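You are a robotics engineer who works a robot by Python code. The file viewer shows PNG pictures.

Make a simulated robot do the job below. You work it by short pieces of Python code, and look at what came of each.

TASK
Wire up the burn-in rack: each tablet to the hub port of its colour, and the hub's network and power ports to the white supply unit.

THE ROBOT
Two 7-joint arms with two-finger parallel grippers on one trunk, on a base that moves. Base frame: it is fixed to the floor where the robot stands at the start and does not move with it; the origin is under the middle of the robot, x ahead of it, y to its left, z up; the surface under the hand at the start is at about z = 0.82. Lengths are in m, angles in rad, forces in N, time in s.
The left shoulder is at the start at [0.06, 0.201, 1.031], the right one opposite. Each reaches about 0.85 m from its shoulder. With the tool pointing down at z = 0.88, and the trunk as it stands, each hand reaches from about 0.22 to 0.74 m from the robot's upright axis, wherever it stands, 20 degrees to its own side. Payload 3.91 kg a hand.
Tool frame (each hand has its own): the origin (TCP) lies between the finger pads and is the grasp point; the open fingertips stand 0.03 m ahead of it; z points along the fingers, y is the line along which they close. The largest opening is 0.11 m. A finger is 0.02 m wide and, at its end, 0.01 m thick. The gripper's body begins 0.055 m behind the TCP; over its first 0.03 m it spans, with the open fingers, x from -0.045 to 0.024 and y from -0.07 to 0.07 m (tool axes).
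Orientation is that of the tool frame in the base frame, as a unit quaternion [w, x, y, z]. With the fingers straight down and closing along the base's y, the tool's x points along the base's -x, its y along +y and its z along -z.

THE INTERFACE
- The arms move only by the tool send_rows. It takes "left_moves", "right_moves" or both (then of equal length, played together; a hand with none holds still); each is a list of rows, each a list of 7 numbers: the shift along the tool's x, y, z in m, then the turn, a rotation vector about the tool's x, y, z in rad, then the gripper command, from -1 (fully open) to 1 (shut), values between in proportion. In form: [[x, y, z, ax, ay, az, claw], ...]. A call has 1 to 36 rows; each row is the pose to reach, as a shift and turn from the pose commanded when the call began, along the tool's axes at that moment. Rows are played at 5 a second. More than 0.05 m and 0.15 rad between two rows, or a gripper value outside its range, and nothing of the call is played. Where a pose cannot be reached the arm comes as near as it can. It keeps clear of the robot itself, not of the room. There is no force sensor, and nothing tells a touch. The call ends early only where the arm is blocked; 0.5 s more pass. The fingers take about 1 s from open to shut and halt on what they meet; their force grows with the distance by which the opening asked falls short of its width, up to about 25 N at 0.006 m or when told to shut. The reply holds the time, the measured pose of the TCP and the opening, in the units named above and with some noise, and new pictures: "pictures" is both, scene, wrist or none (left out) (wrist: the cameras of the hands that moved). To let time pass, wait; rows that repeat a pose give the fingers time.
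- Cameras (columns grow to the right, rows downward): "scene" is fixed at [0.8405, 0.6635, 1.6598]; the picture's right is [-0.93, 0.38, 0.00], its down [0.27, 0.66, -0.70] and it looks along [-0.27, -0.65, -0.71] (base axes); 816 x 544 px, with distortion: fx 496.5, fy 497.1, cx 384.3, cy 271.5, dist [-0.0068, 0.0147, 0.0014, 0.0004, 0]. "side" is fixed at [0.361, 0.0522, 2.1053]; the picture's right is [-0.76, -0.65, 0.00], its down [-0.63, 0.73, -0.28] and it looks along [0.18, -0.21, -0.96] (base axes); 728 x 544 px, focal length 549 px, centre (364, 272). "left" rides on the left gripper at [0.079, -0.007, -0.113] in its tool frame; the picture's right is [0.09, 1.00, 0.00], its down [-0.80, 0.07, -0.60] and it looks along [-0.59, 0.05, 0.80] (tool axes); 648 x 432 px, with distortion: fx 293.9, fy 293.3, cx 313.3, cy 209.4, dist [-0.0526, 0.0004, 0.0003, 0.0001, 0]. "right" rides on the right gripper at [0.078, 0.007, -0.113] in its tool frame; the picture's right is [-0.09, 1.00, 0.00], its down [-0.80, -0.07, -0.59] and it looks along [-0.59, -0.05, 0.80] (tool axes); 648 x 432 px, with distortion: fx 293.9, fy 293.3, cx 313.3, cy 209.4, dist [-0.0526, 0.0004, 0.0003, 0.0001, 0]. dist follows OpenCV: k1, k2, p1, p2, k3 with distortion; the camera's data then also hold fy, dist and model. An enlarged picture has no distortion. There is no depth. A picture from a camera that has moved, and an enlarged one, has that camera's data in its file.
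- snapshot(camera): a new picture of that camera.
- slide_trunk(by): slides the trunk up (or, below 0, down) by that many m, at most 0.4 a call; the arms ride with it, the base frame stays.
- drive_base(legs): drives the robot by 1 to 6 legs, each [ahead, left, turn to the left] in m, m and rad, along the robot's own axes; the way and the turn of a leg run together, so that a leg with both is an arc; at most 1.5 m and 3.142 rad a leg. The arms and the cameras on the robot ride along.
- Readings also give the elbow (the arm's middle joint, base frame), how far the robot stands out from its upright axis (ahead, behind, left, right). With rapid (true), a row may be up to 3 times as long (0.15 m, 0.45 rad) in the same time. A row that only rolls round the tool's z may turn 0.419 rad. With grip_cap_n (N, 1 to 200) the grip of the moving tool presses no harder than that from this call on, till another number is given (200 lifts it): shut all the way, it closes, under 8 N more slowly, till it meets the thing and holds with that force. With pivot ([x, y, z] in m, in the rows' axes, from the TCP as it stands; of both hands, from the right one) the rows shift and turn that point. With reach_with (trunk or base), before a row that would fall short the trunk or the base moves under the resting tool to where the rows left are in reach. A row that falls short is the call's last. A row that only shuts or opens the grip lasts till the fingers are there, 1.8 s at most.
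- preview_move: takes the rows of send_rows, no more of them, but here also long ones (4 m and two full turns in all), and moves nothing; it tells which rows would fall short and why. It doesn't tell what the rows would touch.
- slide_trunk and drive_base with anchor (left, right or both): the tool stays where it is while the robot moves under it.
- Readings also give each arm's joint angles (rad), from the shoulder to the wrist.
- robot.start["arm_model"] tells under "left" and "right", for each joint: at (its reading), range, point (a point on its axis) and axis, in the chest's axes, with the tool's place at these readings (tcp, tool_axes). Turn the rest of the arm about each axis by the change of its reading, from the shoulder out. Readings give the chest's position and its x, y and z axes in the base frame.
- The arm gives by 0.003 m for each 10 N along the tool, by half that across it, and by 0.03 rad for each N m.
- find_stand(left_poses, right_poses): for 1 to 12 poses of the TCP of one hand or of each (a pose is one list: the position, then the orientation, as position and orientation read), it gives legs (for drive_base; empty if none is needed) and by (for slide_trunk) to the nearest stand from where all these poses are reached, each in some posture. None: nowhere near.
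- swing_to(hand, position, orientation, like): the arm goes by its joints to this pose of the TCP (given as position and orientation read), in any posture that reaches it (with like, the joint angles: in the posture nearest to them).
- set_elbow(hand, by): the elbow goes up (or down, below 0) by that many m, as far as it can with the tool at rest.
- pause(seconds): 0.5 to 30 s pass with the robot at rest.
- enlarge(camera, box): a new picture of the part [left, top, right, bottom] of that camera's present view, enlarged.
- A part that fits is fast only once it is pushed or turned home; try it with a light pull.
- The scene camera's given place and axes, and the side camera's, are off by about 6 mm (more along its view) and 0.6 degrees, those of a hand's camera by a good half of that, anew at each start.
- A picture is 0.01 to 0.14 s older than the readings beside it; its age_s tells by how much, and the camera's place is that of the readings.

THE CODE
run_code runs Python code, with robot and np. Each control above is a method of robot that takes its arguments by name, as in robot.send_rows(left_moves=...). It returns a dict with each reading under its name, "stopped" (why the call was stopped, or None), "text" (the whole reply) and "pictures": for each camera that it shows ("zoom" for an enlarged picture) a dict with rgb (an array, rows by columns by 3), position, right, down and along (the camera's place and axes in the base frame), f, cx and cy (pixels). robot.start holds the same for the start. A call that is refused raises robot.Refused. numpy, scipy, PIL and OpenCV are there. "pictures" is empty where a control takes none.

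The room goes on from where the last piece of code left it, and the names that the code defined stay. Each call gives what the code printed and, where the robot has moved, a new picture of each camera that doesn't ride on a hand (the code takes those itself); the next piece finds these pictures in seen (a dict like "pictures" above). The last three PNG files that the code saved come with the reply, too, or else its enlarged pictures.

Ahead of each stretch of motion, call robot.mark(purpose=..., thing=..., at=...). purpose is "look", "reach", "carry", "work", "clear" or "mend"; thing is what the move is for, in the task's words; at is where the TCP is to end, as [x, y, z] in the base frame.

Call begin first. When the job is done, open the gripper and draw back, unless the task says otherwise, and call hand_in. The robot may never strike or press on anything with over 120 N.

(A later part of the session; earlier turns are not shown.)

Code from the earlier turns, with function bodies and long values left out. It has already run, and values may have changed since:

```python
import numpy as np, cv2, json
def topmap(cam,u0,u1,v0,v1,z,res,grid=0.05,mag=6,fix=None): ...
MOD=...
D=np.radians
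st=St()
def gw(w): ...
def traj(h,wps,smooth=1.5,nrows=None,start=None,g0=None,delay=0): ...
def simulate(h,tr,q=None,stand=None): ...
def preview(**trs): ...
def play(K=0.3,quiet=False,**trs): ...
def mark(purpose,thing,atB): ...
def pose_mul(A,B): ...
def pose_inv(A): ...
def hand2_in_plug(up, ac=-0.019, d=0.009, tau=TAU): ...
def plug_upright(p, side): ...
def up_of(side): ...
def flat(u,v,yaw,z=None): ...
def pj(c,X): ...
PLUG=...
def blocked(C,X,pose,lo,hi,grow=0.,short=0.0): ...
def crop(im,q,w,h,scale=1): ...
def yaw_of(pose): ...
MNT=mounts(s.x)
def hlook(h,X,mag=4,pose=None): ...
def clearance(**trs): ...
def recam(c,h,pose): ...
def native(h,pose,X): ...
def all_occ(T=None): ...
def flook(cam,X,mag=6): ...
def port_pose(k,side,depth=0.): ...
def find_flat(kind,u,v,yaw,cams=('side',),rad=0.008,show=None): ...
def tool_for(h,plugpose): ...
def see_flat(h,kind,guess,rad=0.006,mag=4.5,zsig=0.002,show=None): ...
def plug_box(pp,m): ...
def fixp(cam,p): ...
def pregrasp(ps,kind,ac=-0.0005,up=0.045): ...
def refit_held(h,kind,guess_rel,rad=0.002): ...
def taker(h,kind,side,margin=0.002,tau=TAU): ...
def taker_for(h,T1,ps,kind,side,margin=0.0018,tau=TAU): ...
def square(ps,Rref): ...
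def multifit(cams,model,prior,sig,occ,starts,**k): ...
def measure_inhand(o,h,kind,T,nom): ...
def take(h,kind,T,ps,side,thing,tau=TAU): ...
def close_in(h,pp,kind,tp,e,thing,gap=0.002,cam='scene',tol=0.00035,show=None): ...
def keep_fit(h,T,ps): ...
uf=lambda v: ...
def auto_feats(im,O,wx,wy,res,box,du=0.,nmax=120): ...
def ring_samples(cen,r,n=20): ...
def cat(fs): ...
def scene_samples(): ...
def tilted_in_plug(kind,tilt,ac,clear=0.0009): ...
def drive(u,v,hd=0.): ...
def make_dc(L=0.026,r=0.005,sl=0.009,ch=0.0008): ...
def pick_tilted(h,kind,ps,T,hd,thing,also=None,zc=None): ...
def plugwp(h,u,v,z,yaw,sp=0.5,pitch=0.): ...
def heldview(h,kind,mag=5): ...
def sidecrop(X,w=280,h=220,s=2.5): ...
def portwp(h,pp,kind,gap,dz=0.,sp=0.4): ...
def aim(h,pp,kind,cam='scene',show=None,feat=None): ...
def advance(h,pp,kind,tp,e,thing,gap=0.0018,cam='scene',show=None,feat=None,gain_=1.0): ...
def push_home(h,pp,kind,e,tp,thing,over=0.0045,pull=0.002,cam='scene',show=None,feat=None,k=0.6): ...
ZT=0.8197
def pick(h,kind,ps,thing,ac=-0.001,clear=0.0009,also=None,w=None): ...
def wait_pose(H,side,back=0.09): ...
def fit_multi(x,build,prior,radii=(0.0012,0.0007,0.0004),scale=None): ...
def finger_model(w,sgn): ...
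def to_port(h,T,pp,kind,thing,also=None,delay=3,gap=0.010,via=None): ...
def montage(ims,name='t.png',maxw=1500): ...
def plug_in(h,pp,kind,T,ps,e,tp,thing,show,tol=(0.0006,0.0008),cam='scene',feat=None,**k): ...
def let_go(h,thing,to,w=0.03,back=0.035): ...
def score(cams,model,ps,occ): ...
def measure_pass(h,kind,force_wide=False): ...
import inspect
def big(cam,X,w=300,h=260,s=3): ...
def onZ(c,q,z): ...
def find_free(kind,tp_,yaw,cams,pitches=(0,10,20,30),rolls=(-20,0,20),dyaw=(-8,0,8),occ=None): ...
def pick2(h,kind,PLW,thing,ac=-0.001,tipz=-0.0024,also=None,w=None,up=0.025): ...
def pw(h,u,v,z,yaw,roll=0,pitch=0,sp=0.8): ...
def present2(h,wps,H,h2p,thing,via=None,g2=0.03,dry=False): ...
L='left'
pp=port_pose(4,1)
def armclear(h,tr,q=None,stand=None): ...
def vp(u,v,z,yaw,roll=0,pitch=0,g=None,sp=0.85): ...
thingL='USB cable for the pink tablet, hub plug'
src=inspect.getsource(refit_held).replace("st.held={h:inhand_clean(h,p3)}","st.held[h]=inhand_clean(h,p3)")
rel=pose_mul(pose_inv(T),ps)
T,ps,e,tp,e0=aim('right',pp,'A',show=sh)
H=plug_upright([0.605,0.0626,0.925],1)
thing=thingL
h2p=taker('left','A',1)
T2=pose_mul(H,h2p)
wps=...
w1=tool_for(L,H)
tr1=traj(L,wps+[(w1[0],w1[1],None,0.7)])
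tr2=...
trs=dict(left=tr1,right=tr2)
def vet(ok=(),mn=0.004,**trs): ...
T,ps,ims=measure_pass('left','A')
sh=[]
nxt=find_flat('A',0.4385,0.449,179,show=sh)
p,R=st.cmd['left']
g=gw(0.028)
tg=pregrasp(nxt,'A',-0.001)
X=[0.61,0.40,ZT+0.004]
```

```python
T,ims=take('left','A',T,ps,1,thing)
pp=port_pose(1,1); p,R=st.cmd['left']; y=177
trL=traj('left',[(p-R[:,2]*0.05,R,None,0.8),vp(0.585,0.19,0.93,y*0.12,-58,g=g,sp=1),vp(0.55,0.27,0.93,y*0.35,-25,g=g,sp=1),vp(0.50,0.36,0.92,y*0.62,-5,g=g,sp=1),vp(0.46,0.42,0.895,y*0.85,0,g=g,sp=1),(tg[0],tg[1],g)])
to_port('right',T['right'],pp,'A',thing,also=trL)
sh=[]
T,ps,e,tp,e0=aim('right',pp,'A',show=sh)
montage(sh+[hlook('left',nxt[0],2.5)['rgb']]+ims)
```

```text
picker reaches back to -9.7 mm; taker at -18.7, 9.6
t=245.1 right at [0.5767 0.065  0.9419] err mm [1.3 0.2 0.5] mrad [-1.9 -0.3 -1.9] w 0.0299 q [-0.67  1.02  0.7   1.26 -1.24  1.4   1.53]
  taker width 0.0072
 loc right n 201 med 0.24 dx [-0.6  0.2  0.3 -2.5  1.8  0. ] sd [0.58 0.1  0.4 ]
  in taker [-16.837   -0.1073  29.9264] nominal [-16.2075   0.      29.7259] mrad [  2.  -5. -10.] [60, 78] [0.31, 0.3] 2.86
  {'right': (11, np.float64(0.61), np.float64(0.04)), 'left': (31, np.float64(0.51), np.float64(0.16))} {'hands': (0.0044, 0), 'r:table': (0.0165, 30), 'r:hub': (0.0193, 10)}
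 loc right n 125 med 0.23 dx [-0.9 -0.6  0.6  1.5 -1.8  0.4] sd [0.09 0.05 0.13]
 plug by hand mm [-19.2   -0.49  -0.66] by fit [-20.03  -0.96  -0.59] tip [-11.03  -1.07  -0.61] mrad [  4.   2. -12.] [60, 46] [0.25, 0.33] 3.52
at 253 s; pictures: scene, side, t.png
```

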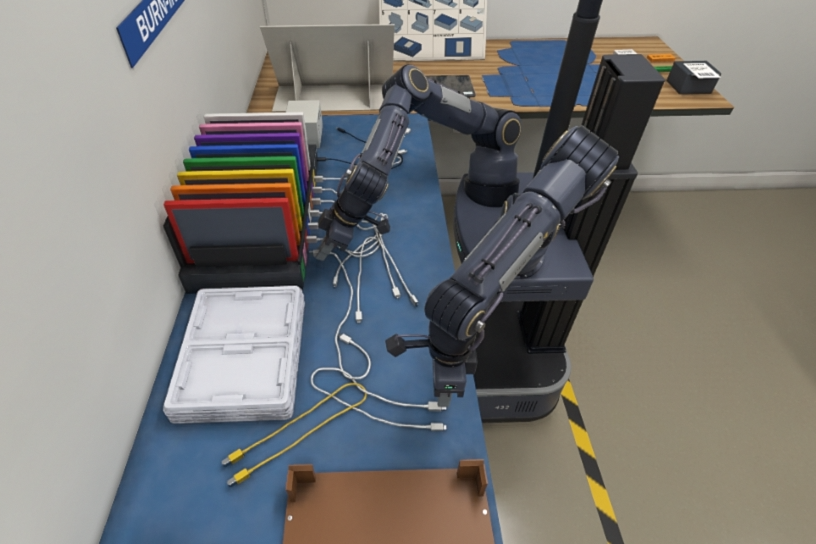

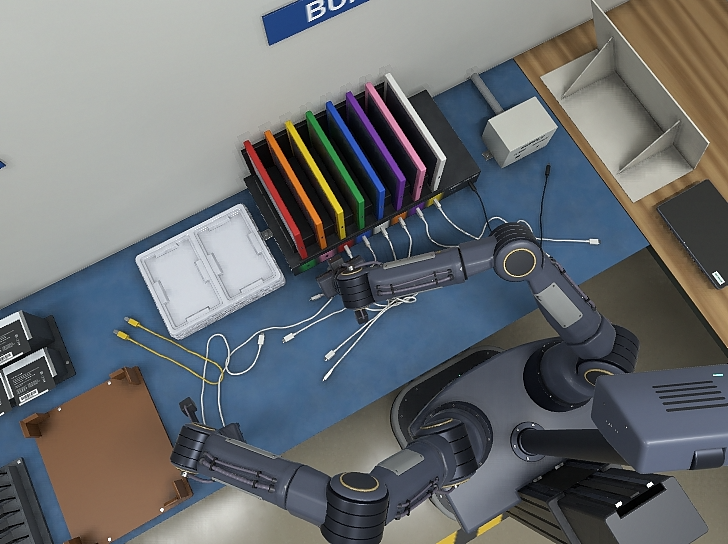

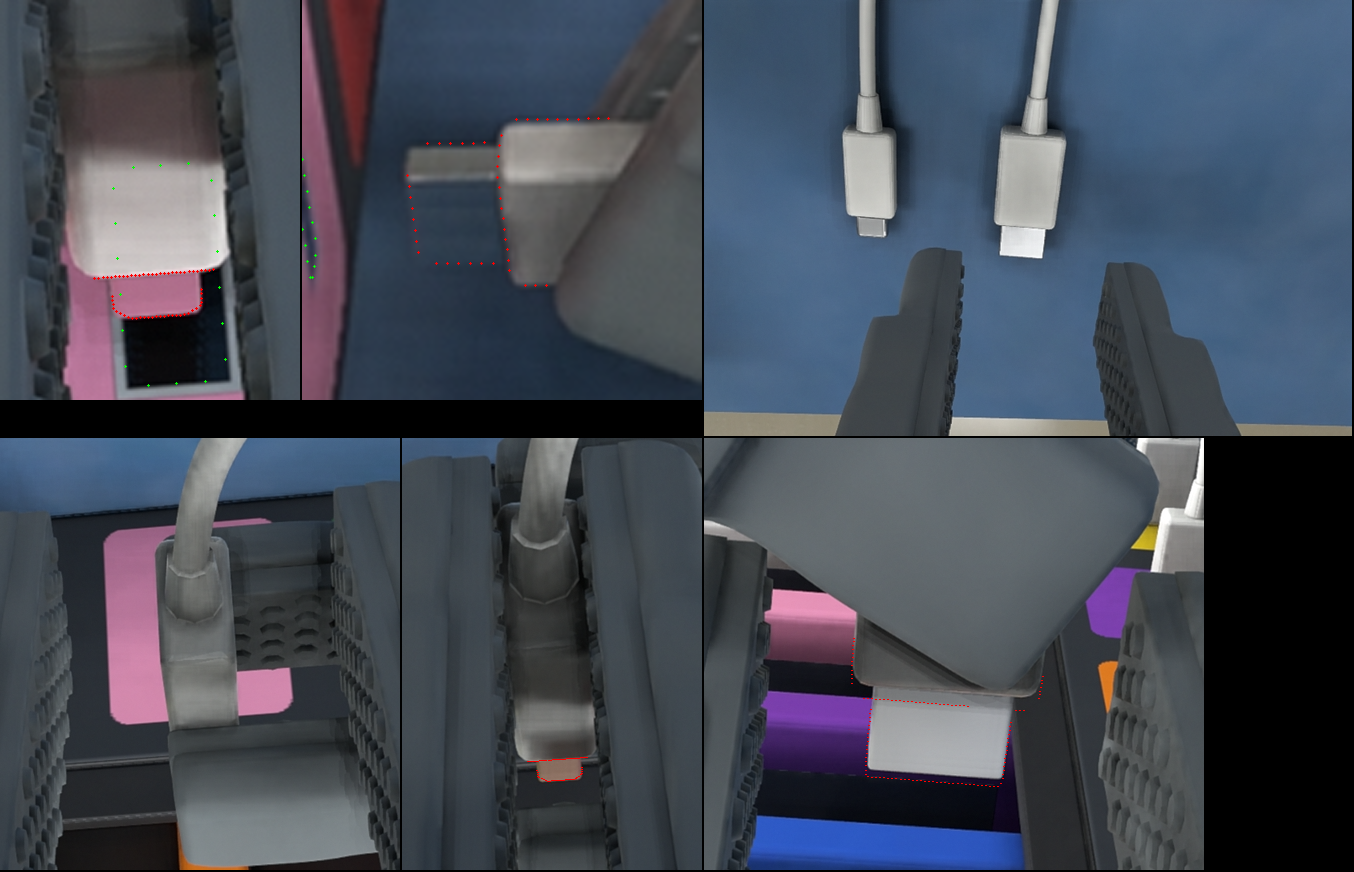

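```python
sh=[]
ok=plug_in('right',pp,'A',T,ps,e,tp,thing,sh)
p6=see_flat('left','A',nxt,rad=0.005,zsig=0.0012,show=sh)
montage(sh+[topmap('side',0.36,0.90,-0.15,0.65,ZT+0.004,0.0007,fix=fixp)])
```

```text
loc right n 86 med 0.23 dx [-0.3 -0.6  0.9  2.  -0.9 -0.4] sd [0.1  0.06 0.11]
 plug by hand mm [-10.25  -0.22  -0.04] by fit [-10.08  -0.14  -0.06] tip [-1.08 -0.21 -0.09] mrad [ 4.  3. -7.] [60, 31] [0.24, 0.73] 3.17
 loc right n 159 med 0.36 dx [-5.  -0.6  0.8 -0.7  8.2  1.1] sd [0.07 0.04 0.05]
 pushed: by hand [-0.29  0.11  0.16] width 0.0071
 loc right n 84 med 0.30 dx [ 1.6 -0.5  0.6  1.6 -2.1  0.4] sd [0.1  0.05 0.09]
 plug by hand mm [-0.24  0.22  0.14] by fit [-0.41  0.21  0.3 ] tip [8.59 0.15 0.31] mrad [ 4. -0. -7.] [30, 27] [0.22, 0.28] 3.91
seated True
 seen A [0.4371 0.4496 0.8224] yaw 176.4 tilt [ 2. -1.] [120] [0.31] z over table 0.0027
at 256 s; pictures: scene, side, t.png
```

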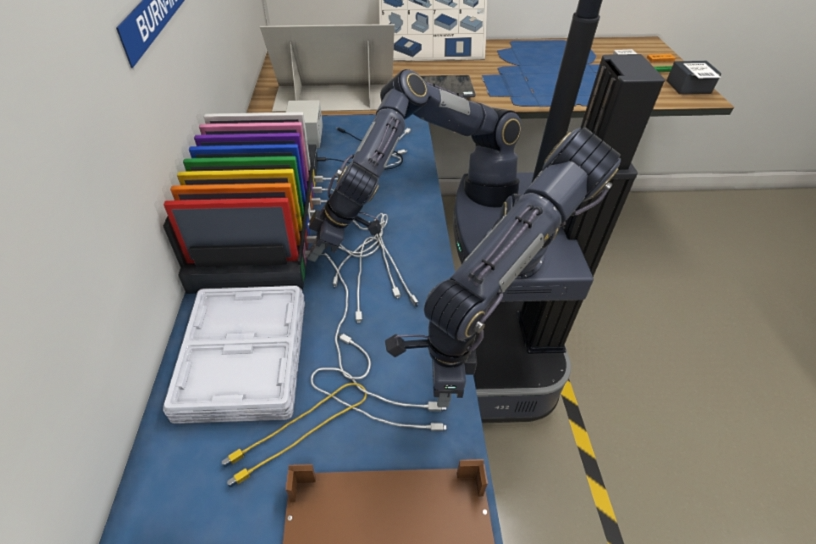

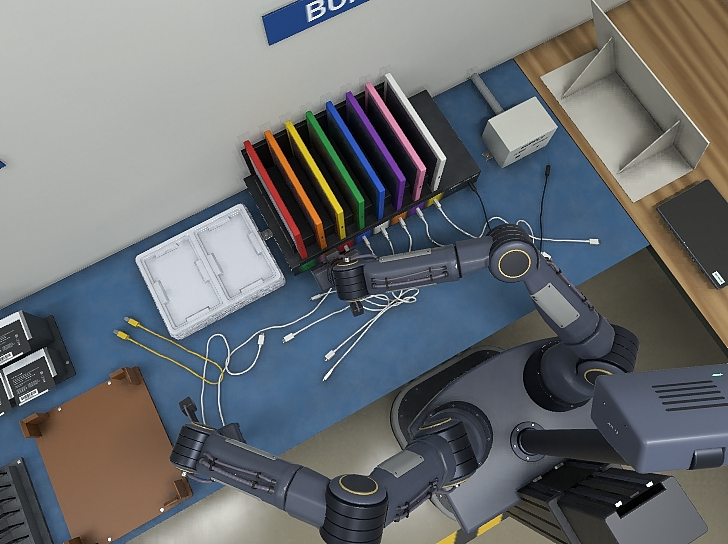

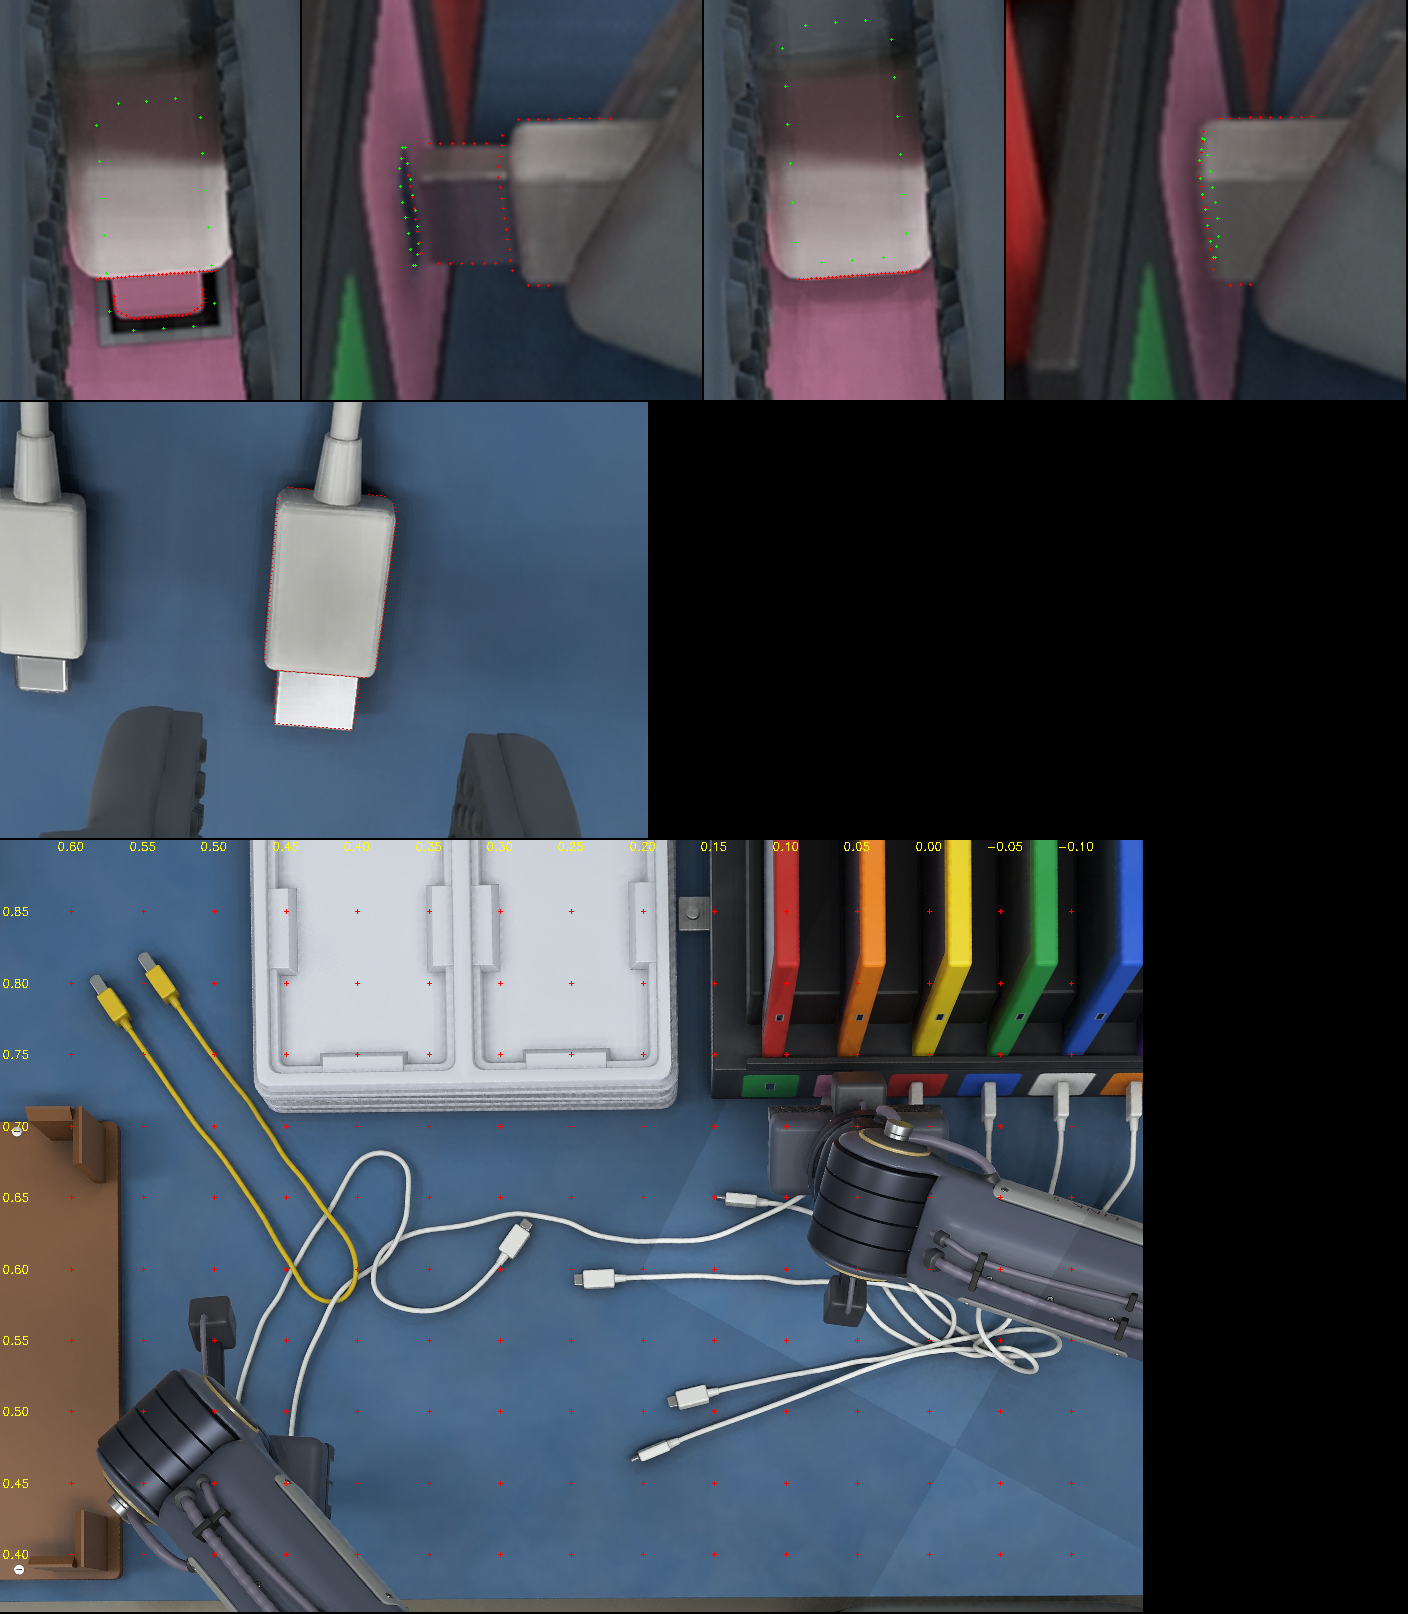

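```python
H=plug_upright([0.605,0.10,0.925],1)
trR=let_go('right',thing,[wait_pose(H,1)]); st.held.pop('right',None)
thing='USB cable for the green tablet, hub plug'
im=pick2('left','A',flat(p6[0][0],p6[0][1],D(yaw_of(p6)),0.8232),thing,tipz=-0.0030,also=trR,ac=-0.0015)
h2p=taker('left','A',1); T2=pose_mul(H,h2p)
wps=[pw(L,0.44,0.447,0.845,176,0,0,0.4),pw(L,0.47,0.41,0.89,140,0,0,0.8),pw(L,0.51,0.35,0.925,90,0,0,0.8),pw(L,0.555,0.28,0.935,42,-8,0,0.8),pw(L,0.59,0.19,0.93,10,-45)]
w1=tool_for(L,H); tr1=traj(L,wps+[(w1[0],w1[1],None,0.7)])
w=[(T2[0]-T2[1][:,2]*0.035,T2[1],None,0.5)]; tr2=traj('right',w); tr2=traj('right',w,delay=len(tr1)+1-len(tr2))
trs=dict(left=tr1,right=tr2); okv=vet(**trs); print(okv)
montage([im])
```

```text
{'l:table': (0.0003, 4), 'r:table': (0.023, 0), 'r:hub': (0.0064, 0), 'r:tablets': (0.0219, 0)}
 before closing, in tool [-1.1 -0.8 28. ] [167] [0.42] meas-cmd [ 0.9  0.  -1.4]
 in tool [-0.7662  0.     27.3599] mrad [-25. -28.   2.] [122] [0.23] w 0.015
  {'left': (41, 0.0, 0.57, 0.09, array([ 1.26,  1.1 ,  1.28,  1.46,  0.18,  1.43, -0.16])), 'right': (42, 0.0, 0.41, 0.03, array([-0.78,  1.06,  0.7 ,  1.08, -1.21,  1.5 ,  1.47]))} {'hands': (0.0143, 41), 'l:table': (0.0059, 0)} {'left': {}, 'right': {}} every row is in reach
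True
at 260 s; pictures: scene, side, t.png
```

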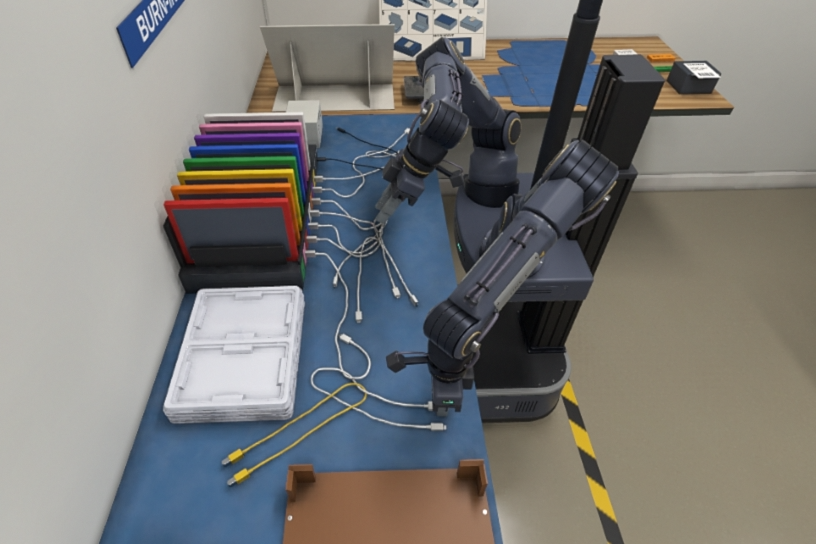

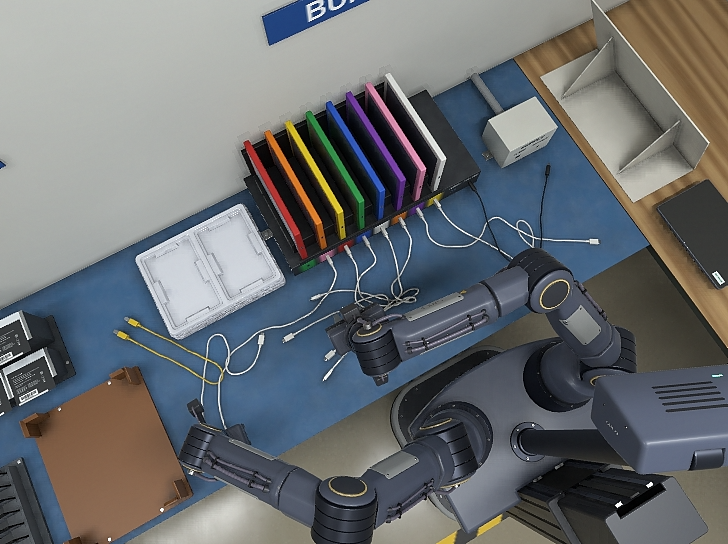

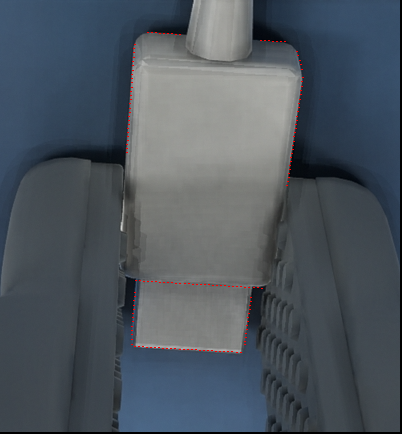

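```python
mark('carry',thing,tr1[-1][0]); play(K=0,left=tr1[:24])
montage([heldview('left','A',3),flook('scene',[0.56,0.36,0.86],3)['rgb']])
```

```text
t=265.1 left at [0.5529 0.2825 0.9628] err mm [0.6 1.4 1.3] mrad [-5.  -3.3 -3.4] w 0.0150 q [ 1.3   0.24  1.04  1.52 -0.4   1.35  0.48]
at 265 s; pictures: scene, side, t.png
```

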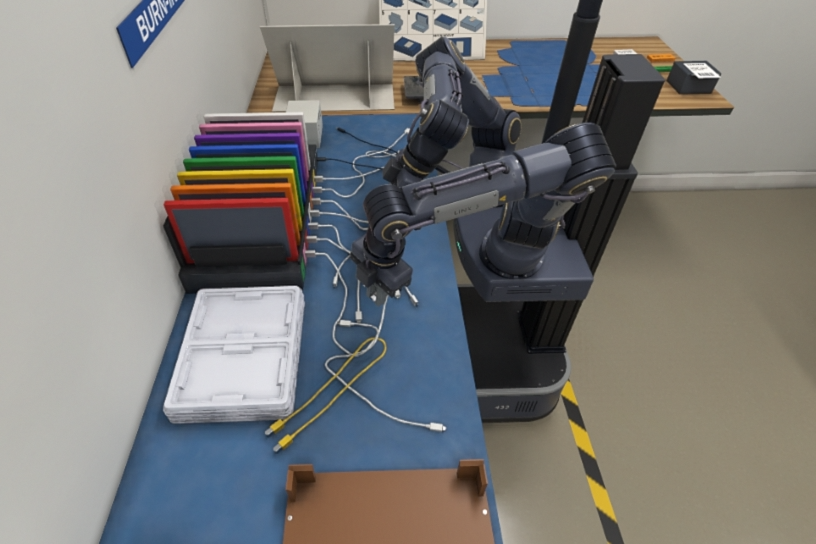

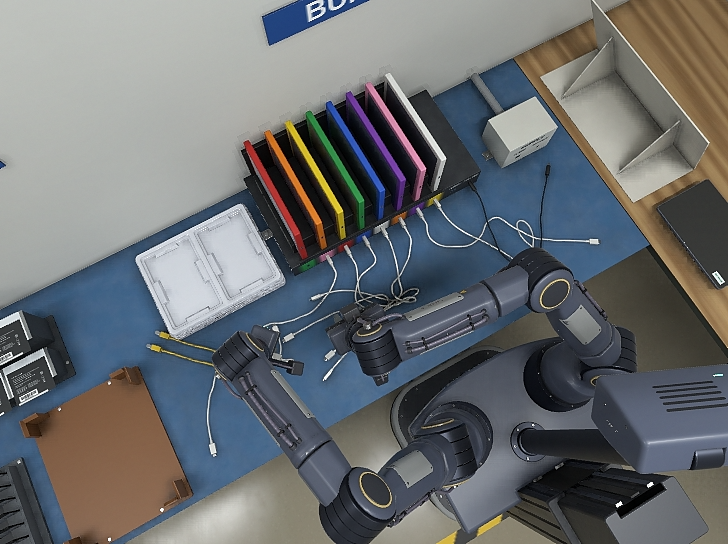

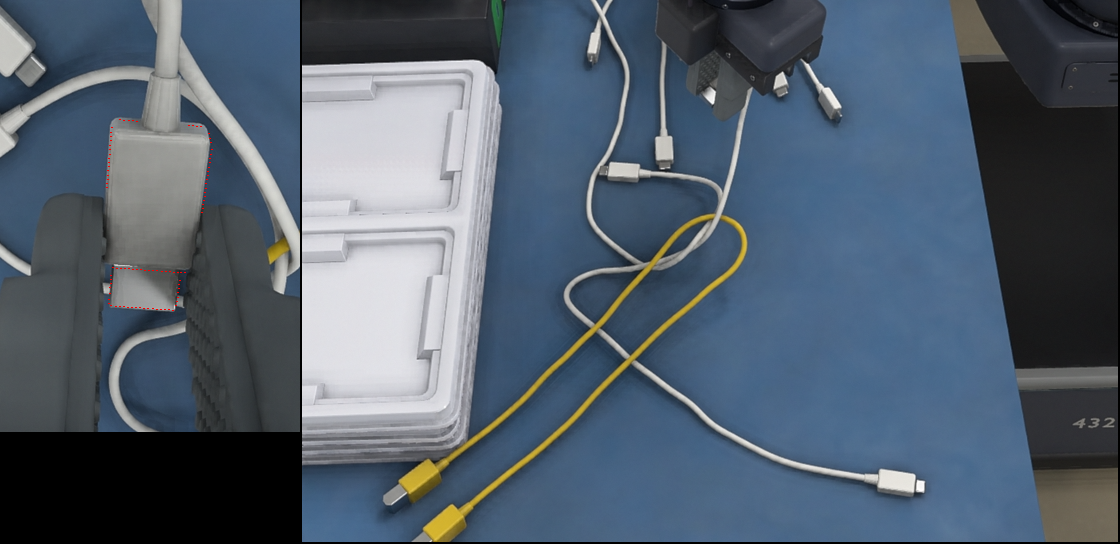

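```python
t1=traj(L,[pw(L,0.59,0.19,0.93,10,-45),(w1[0],w1[1],None,0.7)]); t2=traj('right',w); t2=traj('right',w,delay=len(t1)+1-len(t2))
assert vet(left=t1,right=t2)
play(K=0.15,left=t1,right=t2)
T,ps,ims=measure_pass('left','A'); print(st.passok)
montage(ims+[flook('scene',[0.56,0.36,0.86],3)['rgb']])
```

```text
{'left': (18, 0.0, 0.57, 0.08, array([ 1.26,  1.1 ,  1.29,  1.46,  0.18,  1.43, -0.16])), 'right': (19, 0.0, 0.41, 0.03, array([-0.78,  1.06,  0.7 ,  1.08, -1.21,  1.49,  1.48]))} {'hands': (0.0143, 18)} {'left': {}, 'right': {}} every row is in reach
t=269.2 left at [0.6062 0.1286 0.9251] err mm [2.  1.2 0.1] mrad [ 1.8  6.1 -0.7] w 0.0151 q [ 1.26  1.1   1.29  1.46  0.17  1.43 -0.15]
t=269.2 right at [0.5581 0.0981 0.9722] err mm [ 0.8 -1.9 -0.8] mrad [ 3.1 -2.3  4.2] w 0.0300 q [-0.78  1.05  0.71  1.1  -1.22  1.49  1.48]
 loc right n 233 med 0.24 dx [ 0.1 -1.1  0.5  2.7 -1.1  5.6] sd [0.43 0.11 0.42]
 plug [0.6048 0.1026 0.9245] shift in grip mm [-0.6 -0.2  0.7] mrad [  6. -50.   6.] hand offset [-0.4  1.  -0.7] {'n': [101, 78, 65], 'med': [0.14, 0.28, 0.13], 'score': np.float64(3.86), 's2': np.float64(1.96)}
True
at 269 s; pictures: scene, side, t.png
```

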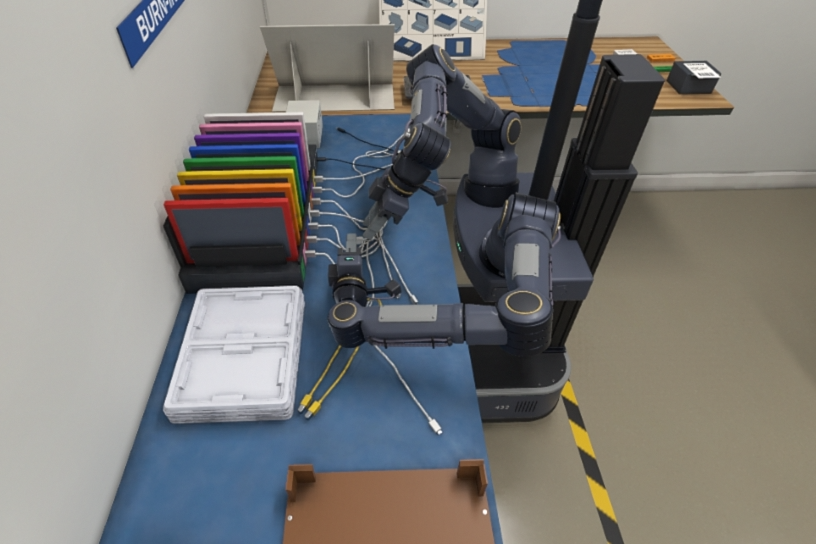

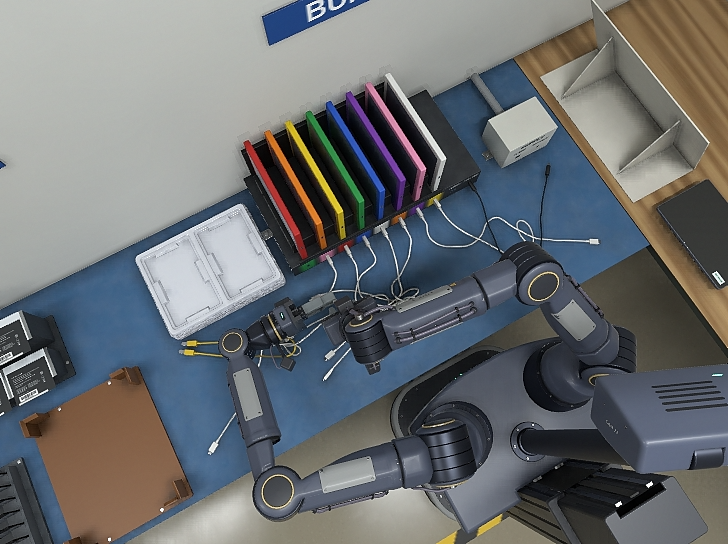

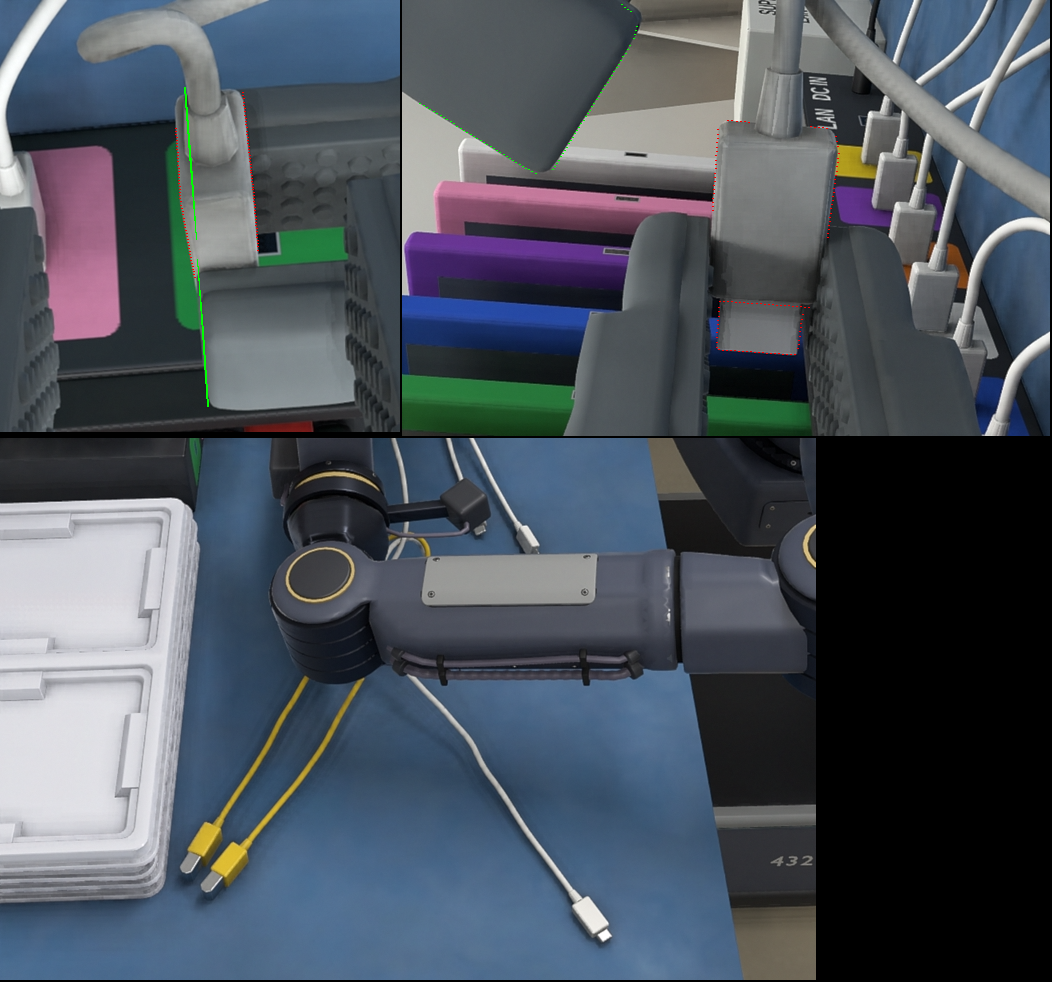

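```python
TABPICS=[]
def tabpics(h,Th,ks=range(8),mag=5):
    out=[]
    for k in ks:
        X=np.array([0.726,0.1125-0.0499*k,0.965]); q,ok=native(h,st.cmd[h],X[None]); C=pose_mul(st.cmd[h],MNT[h])[0]
        if not(ok[0] and 15<q[0,0]<633 and 15<q[0,1]<417): continue
        if any(blocked(C,X[None],p_,lo,hi,0.001)[0] for p_,lo,hi in all_occ()): continue
        c=recam(hlook(h,X,mag),h,Th); c['k']=k; c['h']=h; c['t']=len(st.log); out.append(c)
    return out
pr_=tabpics('right',T['right']); pl_=tabpics('left',T['left']); TABPICS+=pr_+pl_
print([c['k'] for c in pr_],[c['k'] for c in pl_])
tiles=[crop(c['rgb'],pj(c,np.array([0.726,0.1125-0.0499*c['k'],0.965]))[0],160,200) for c in pr_+pl_]
T,ims=take('left','A',T,ps,1,thing)
pp=port_pose(0,1); p,R=st.cmd['left']; g=gw(0.022)
trL=traj('left',[(p-R[:,2]*0.05,R,None,0.8),vp(0.575,0.235,0.935,20,-55,g=g,sp=1),vp(0.52,0.31,0.94,60,-20,g=g,sp=1),vp(0.46,0.36,0.93,100,0,g=g,sp=1)])
print(simulate('left',trL),armclear('left',trL))
to_port('right',T['right'],pp,'A',thing,also=trL)
sh=[]
T,ps,e,tp,e0=aim('right',pp,'A',show=sh)
montage(sh+ims+tiles)
```

```text
[5, 6, 7] [6, 7]
 picker reaches back to -10.3 mm; taker at -19.3, 9.6
t=270.4 right at [0.5759 0.1017 0.9423] err mm [ 0.5 -0.5  0.4] mrad [ 5.  -0.1  1.8] w 0.0300 q [-0.74  1.09  0.69  1.11 -1.24  1.41  1.45]
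  taker width 0.007
 loc right n 164 med 0.24 dx [-1.1  0.4  0.6  4.   3.1  2.9] sd [0.56 0.14 0.42]
  in taker [-17.7847  -0.2594  30.9572] nominal [-16.7417   0.      30.0343] mrad [  6. -63.  -7.] [97, 114] [0.86, 0.52] 3.33
{'rows': 21, 'err': np.float64(0.0), 'margin': np.float64(0.35), 'dq': np.float64(0.16), 'q': array([ 1.78,  0.11,  1.2 ,  1.58, -0.4 ,  1.34,  1.2 ])} {}
  {'right': (11, np.float64(0.59), np.float64(0.05)), 'left': (21, np.float64(0.35), np.float64(0.16))} {'hands': (0.0046, 0), 'r:table': (0.0166, 20), 'r:hub': (0.0204, 20)}
 loc right n 67 med 0.19 dx [-1.2  0.5  0.8 -3.  -0.7  5.9] sd [0.41 0.09 0.25]
 plug by hand mm [-18.93  -0.49  -0.35] by fit [-19.13  -0.72  -0.24] tip [-10.13  -0.8   -0.24] mrad [-7. -0. -9.] [59, 47] [0.28, 0.73] 3.34
at 277 s; pictures: scene, side, t.png
```

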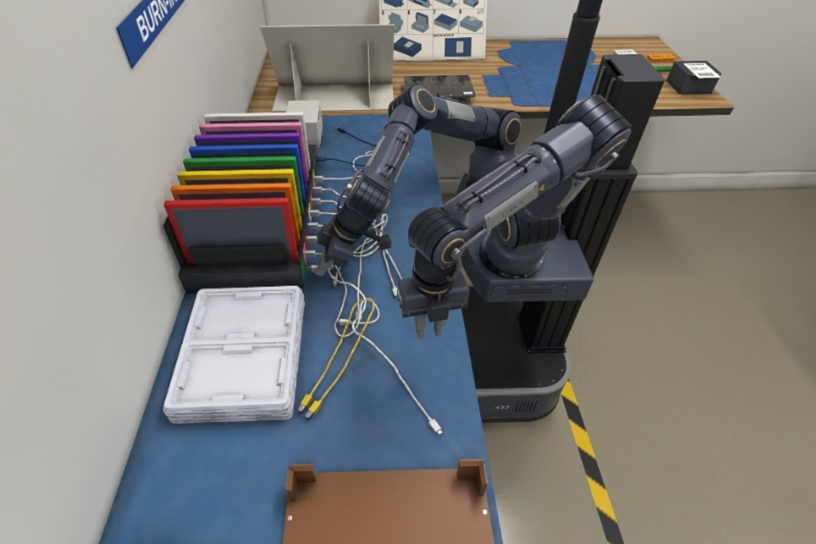

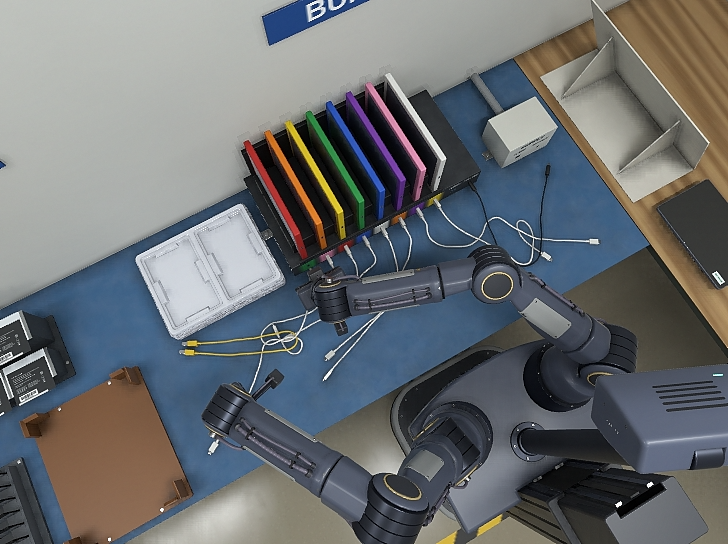

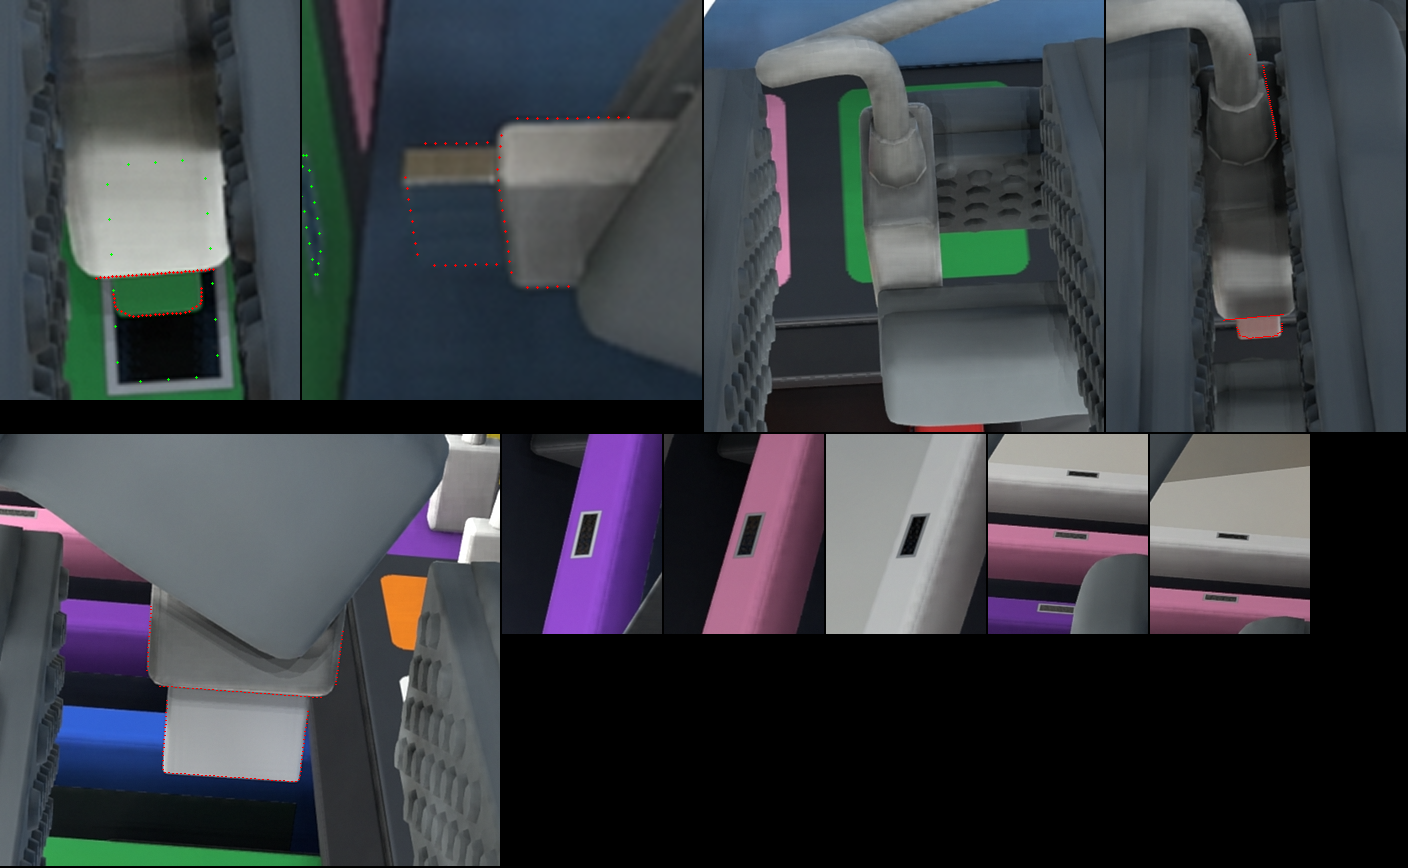

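```python
sh=[]
ok=plug_in('right',pp,'A',T,ps,e,tp,thing,sh)
montage(sh+[big('side',[0.59,0.24,ZT],500,400,1.5),big('scene',[0.59,0.24,ZT],500,500,1.4)],maxw=1600)
```

```text
loc right n 66 med 0.26 dx [-0.4 -0.1  1.5 -4.3  0.   4.6] sd [0.46 0.11 0.24]
 plug by hand mm [-9.94 -0.57 -0.68] by fit [-10.51  -0.94  -0.62] tip [-1.52 -1.2  -0.63] mrad [ -8.   1. -29.] [60, 44] [0.22, 0.69] 3.07
NOT ALIGNED
at 278 s; pictures: scene, side, t.png
```

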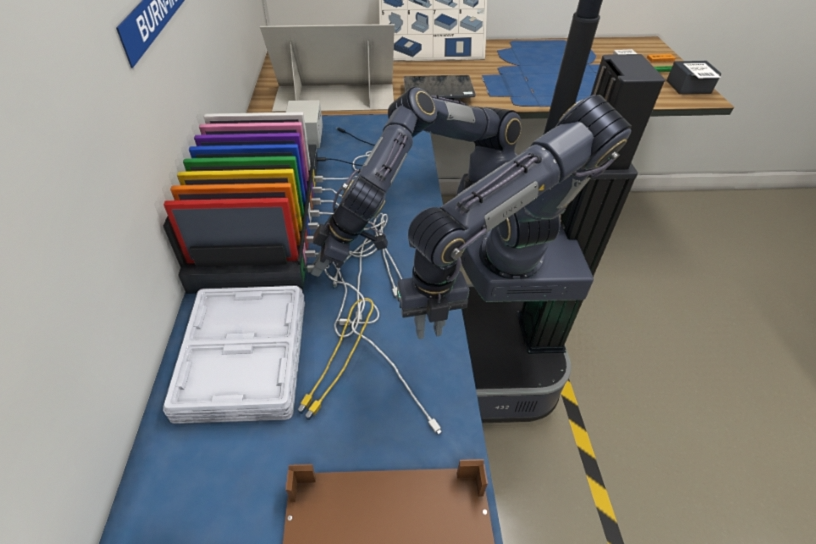

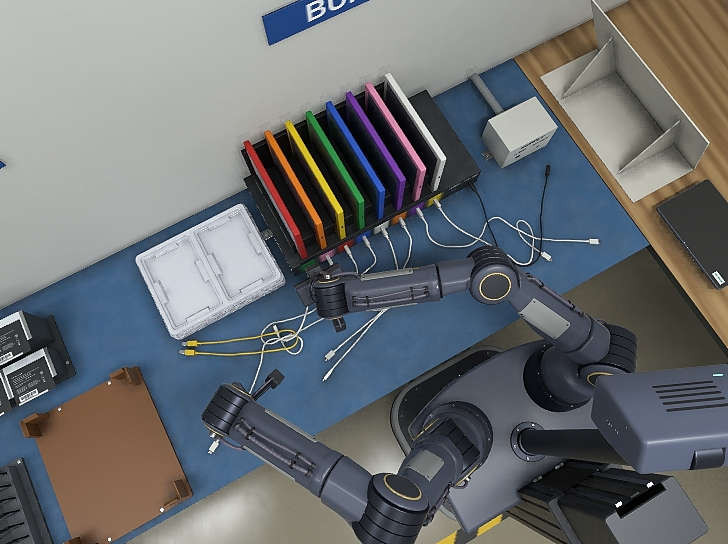

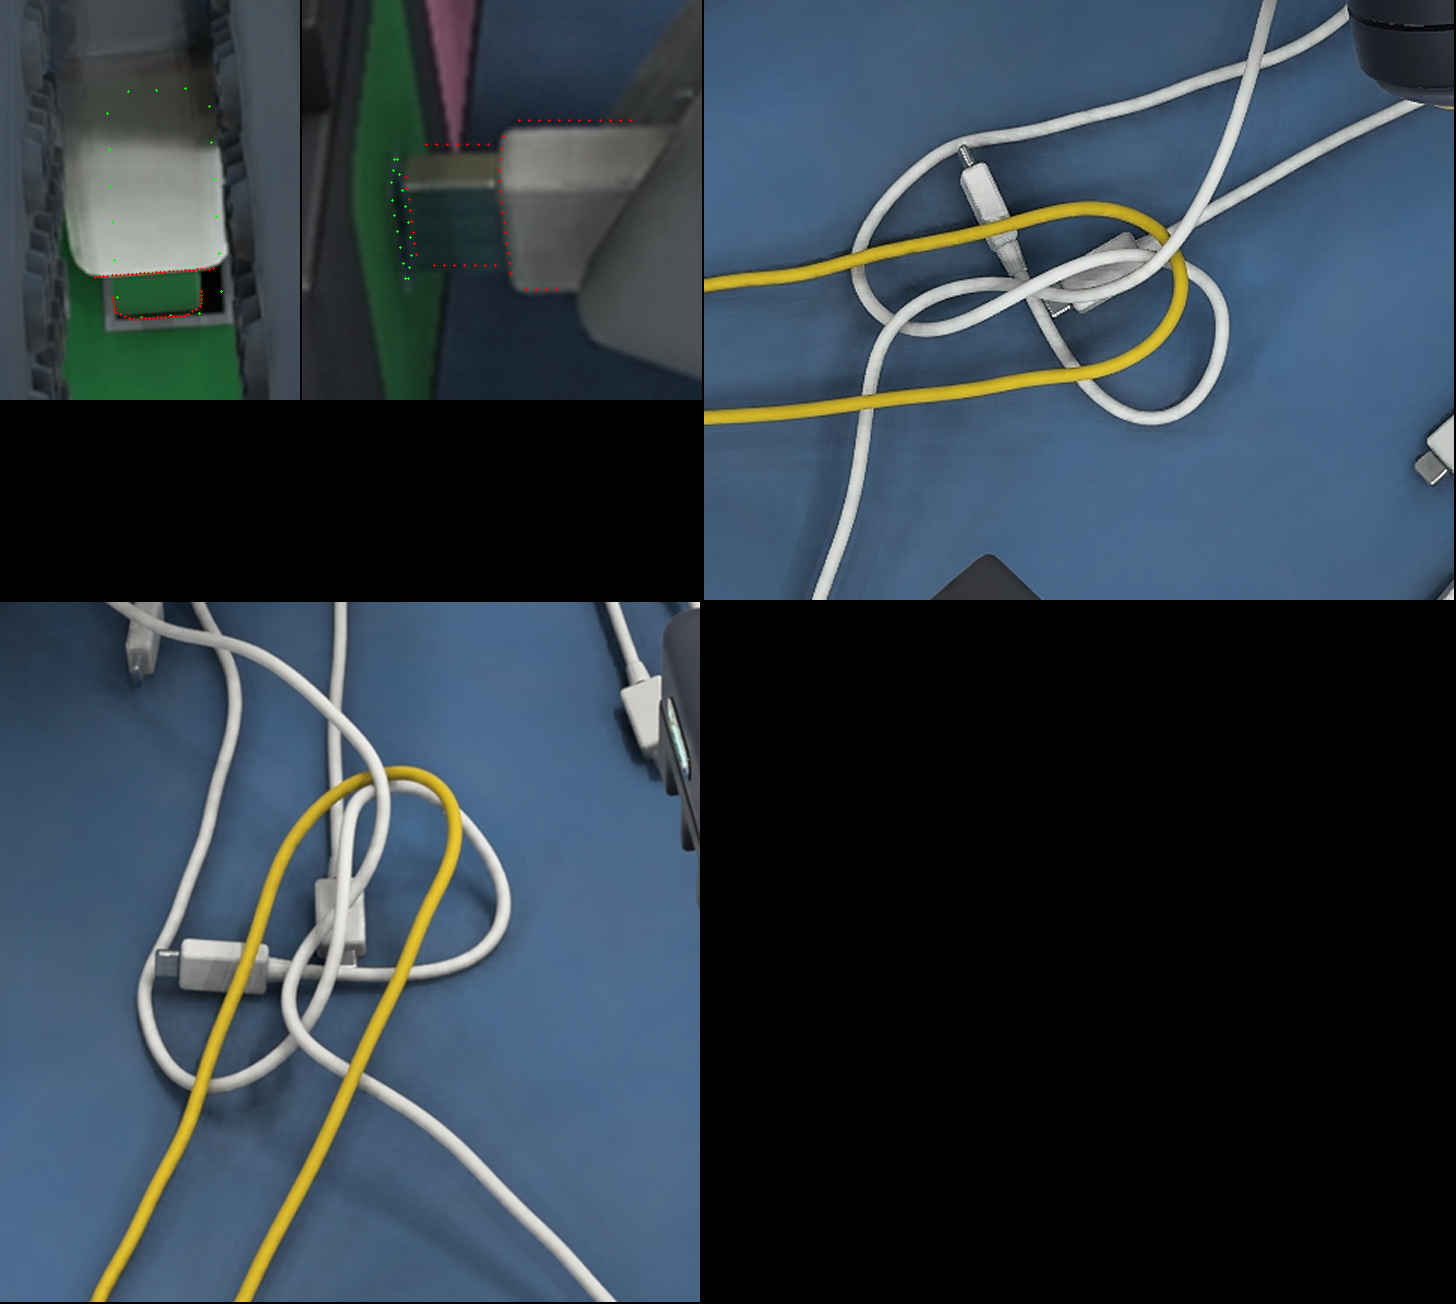

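```python
T,ps,e,tp=st.lastaim; sh=[]
p,R=st.cmd['right']; d=pp[1]@np.array([0.0004,-1.1*tp[1],-1.0*tp[2]]); mark('work',thing,p+pp[1][:,0]*0.0105)
play(K=0,quiet=True,right=[(p+d,R,1.0)])
T,ps,e,tp,e0=aim('right',pp,'A',show=sh)
if abs(tp[1])<0.0008 and abs(tp[2])<0.0007:
    ok=push_home('right',pp,'A',e,tp,thing,show=sh); print('seated',ok)
    if ok: st.plugged.append(plug_box(pp,PLUG['A']))
montage(sh)
```

```text
loc right n 68 med 0.31 dx [-0.3 -0.7  0.6 -3.8 -1.4  5.9] sd [0.37 0.09 0.21]
 plug by hand mm [-9.45  1.61 -0.66] by fit [-9.44  1.59 -0.54] tip [-0.44  1.53 -0.55] mrad [-8.  1. -7.] [58, 51] [0.27, 0.75] 2.99
at 278 s; pictures: scene, side, t.png
```

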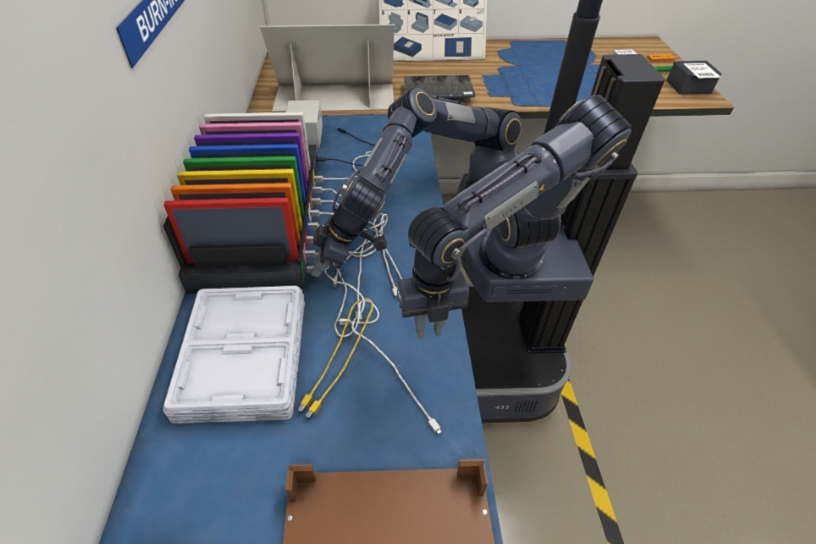

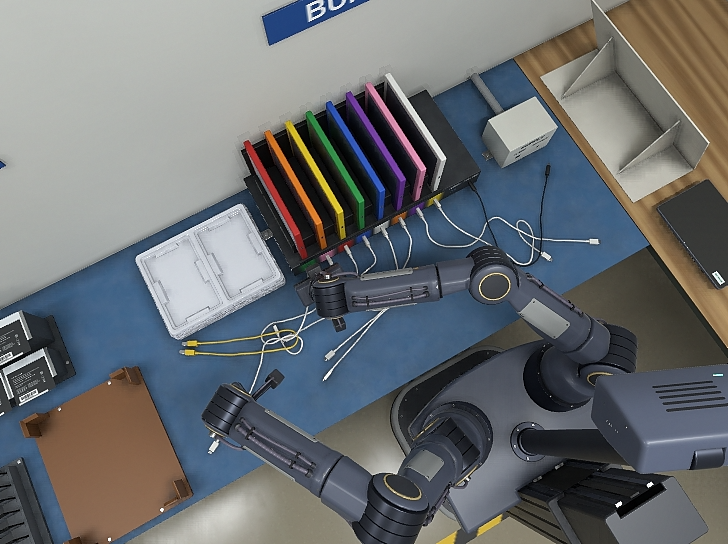

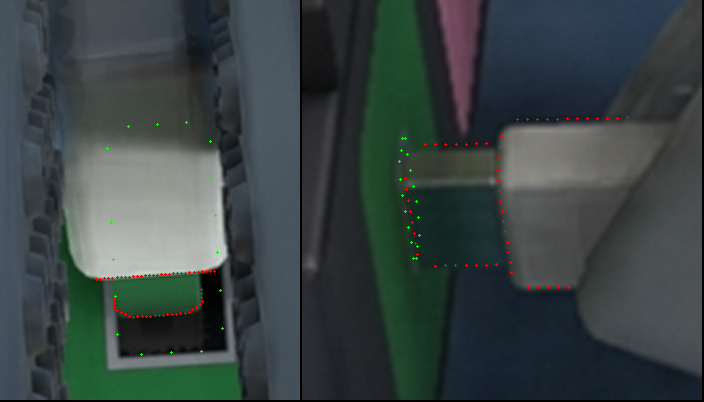

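```python
sh=[]
p,R=st.cmd['right']; d=pp[1]@np.array([-0.0001,-0.0013,0.0005])
play(K=0,quiet=True,right=[(p+d*0.5,R,1.0),(p+d,R,1.0)])
T,ps,e,tp,e0=aim('right',pp,'A',show=sh)
if abs(tp[1])<0.0009 and abs(tp[2])<0.0007:
    ok=push_home('right',pp,'A',e,tp,thing,show=sh,k=0.4); print('seated',ok)
    if ok: st.plugged.append(plug_box(pp,PLUG['A']))
montage(sh)
```

```text
loc right n 66 med 0.27 dx [-0.5  0.1  0.3 -4.1 -0.8  4.9] sd [0.52 0.14 0.26]
 plug by hand mm [-9.71  0.57  0.67] by fit [-9.91  0.49  0.73] tip [-0.91  0.43  0.73] mrad [-9.  1. -7.] [59, 44] [0.26, 0.46] 3.46
at 279 s; pictures: scene, side, t.png
```

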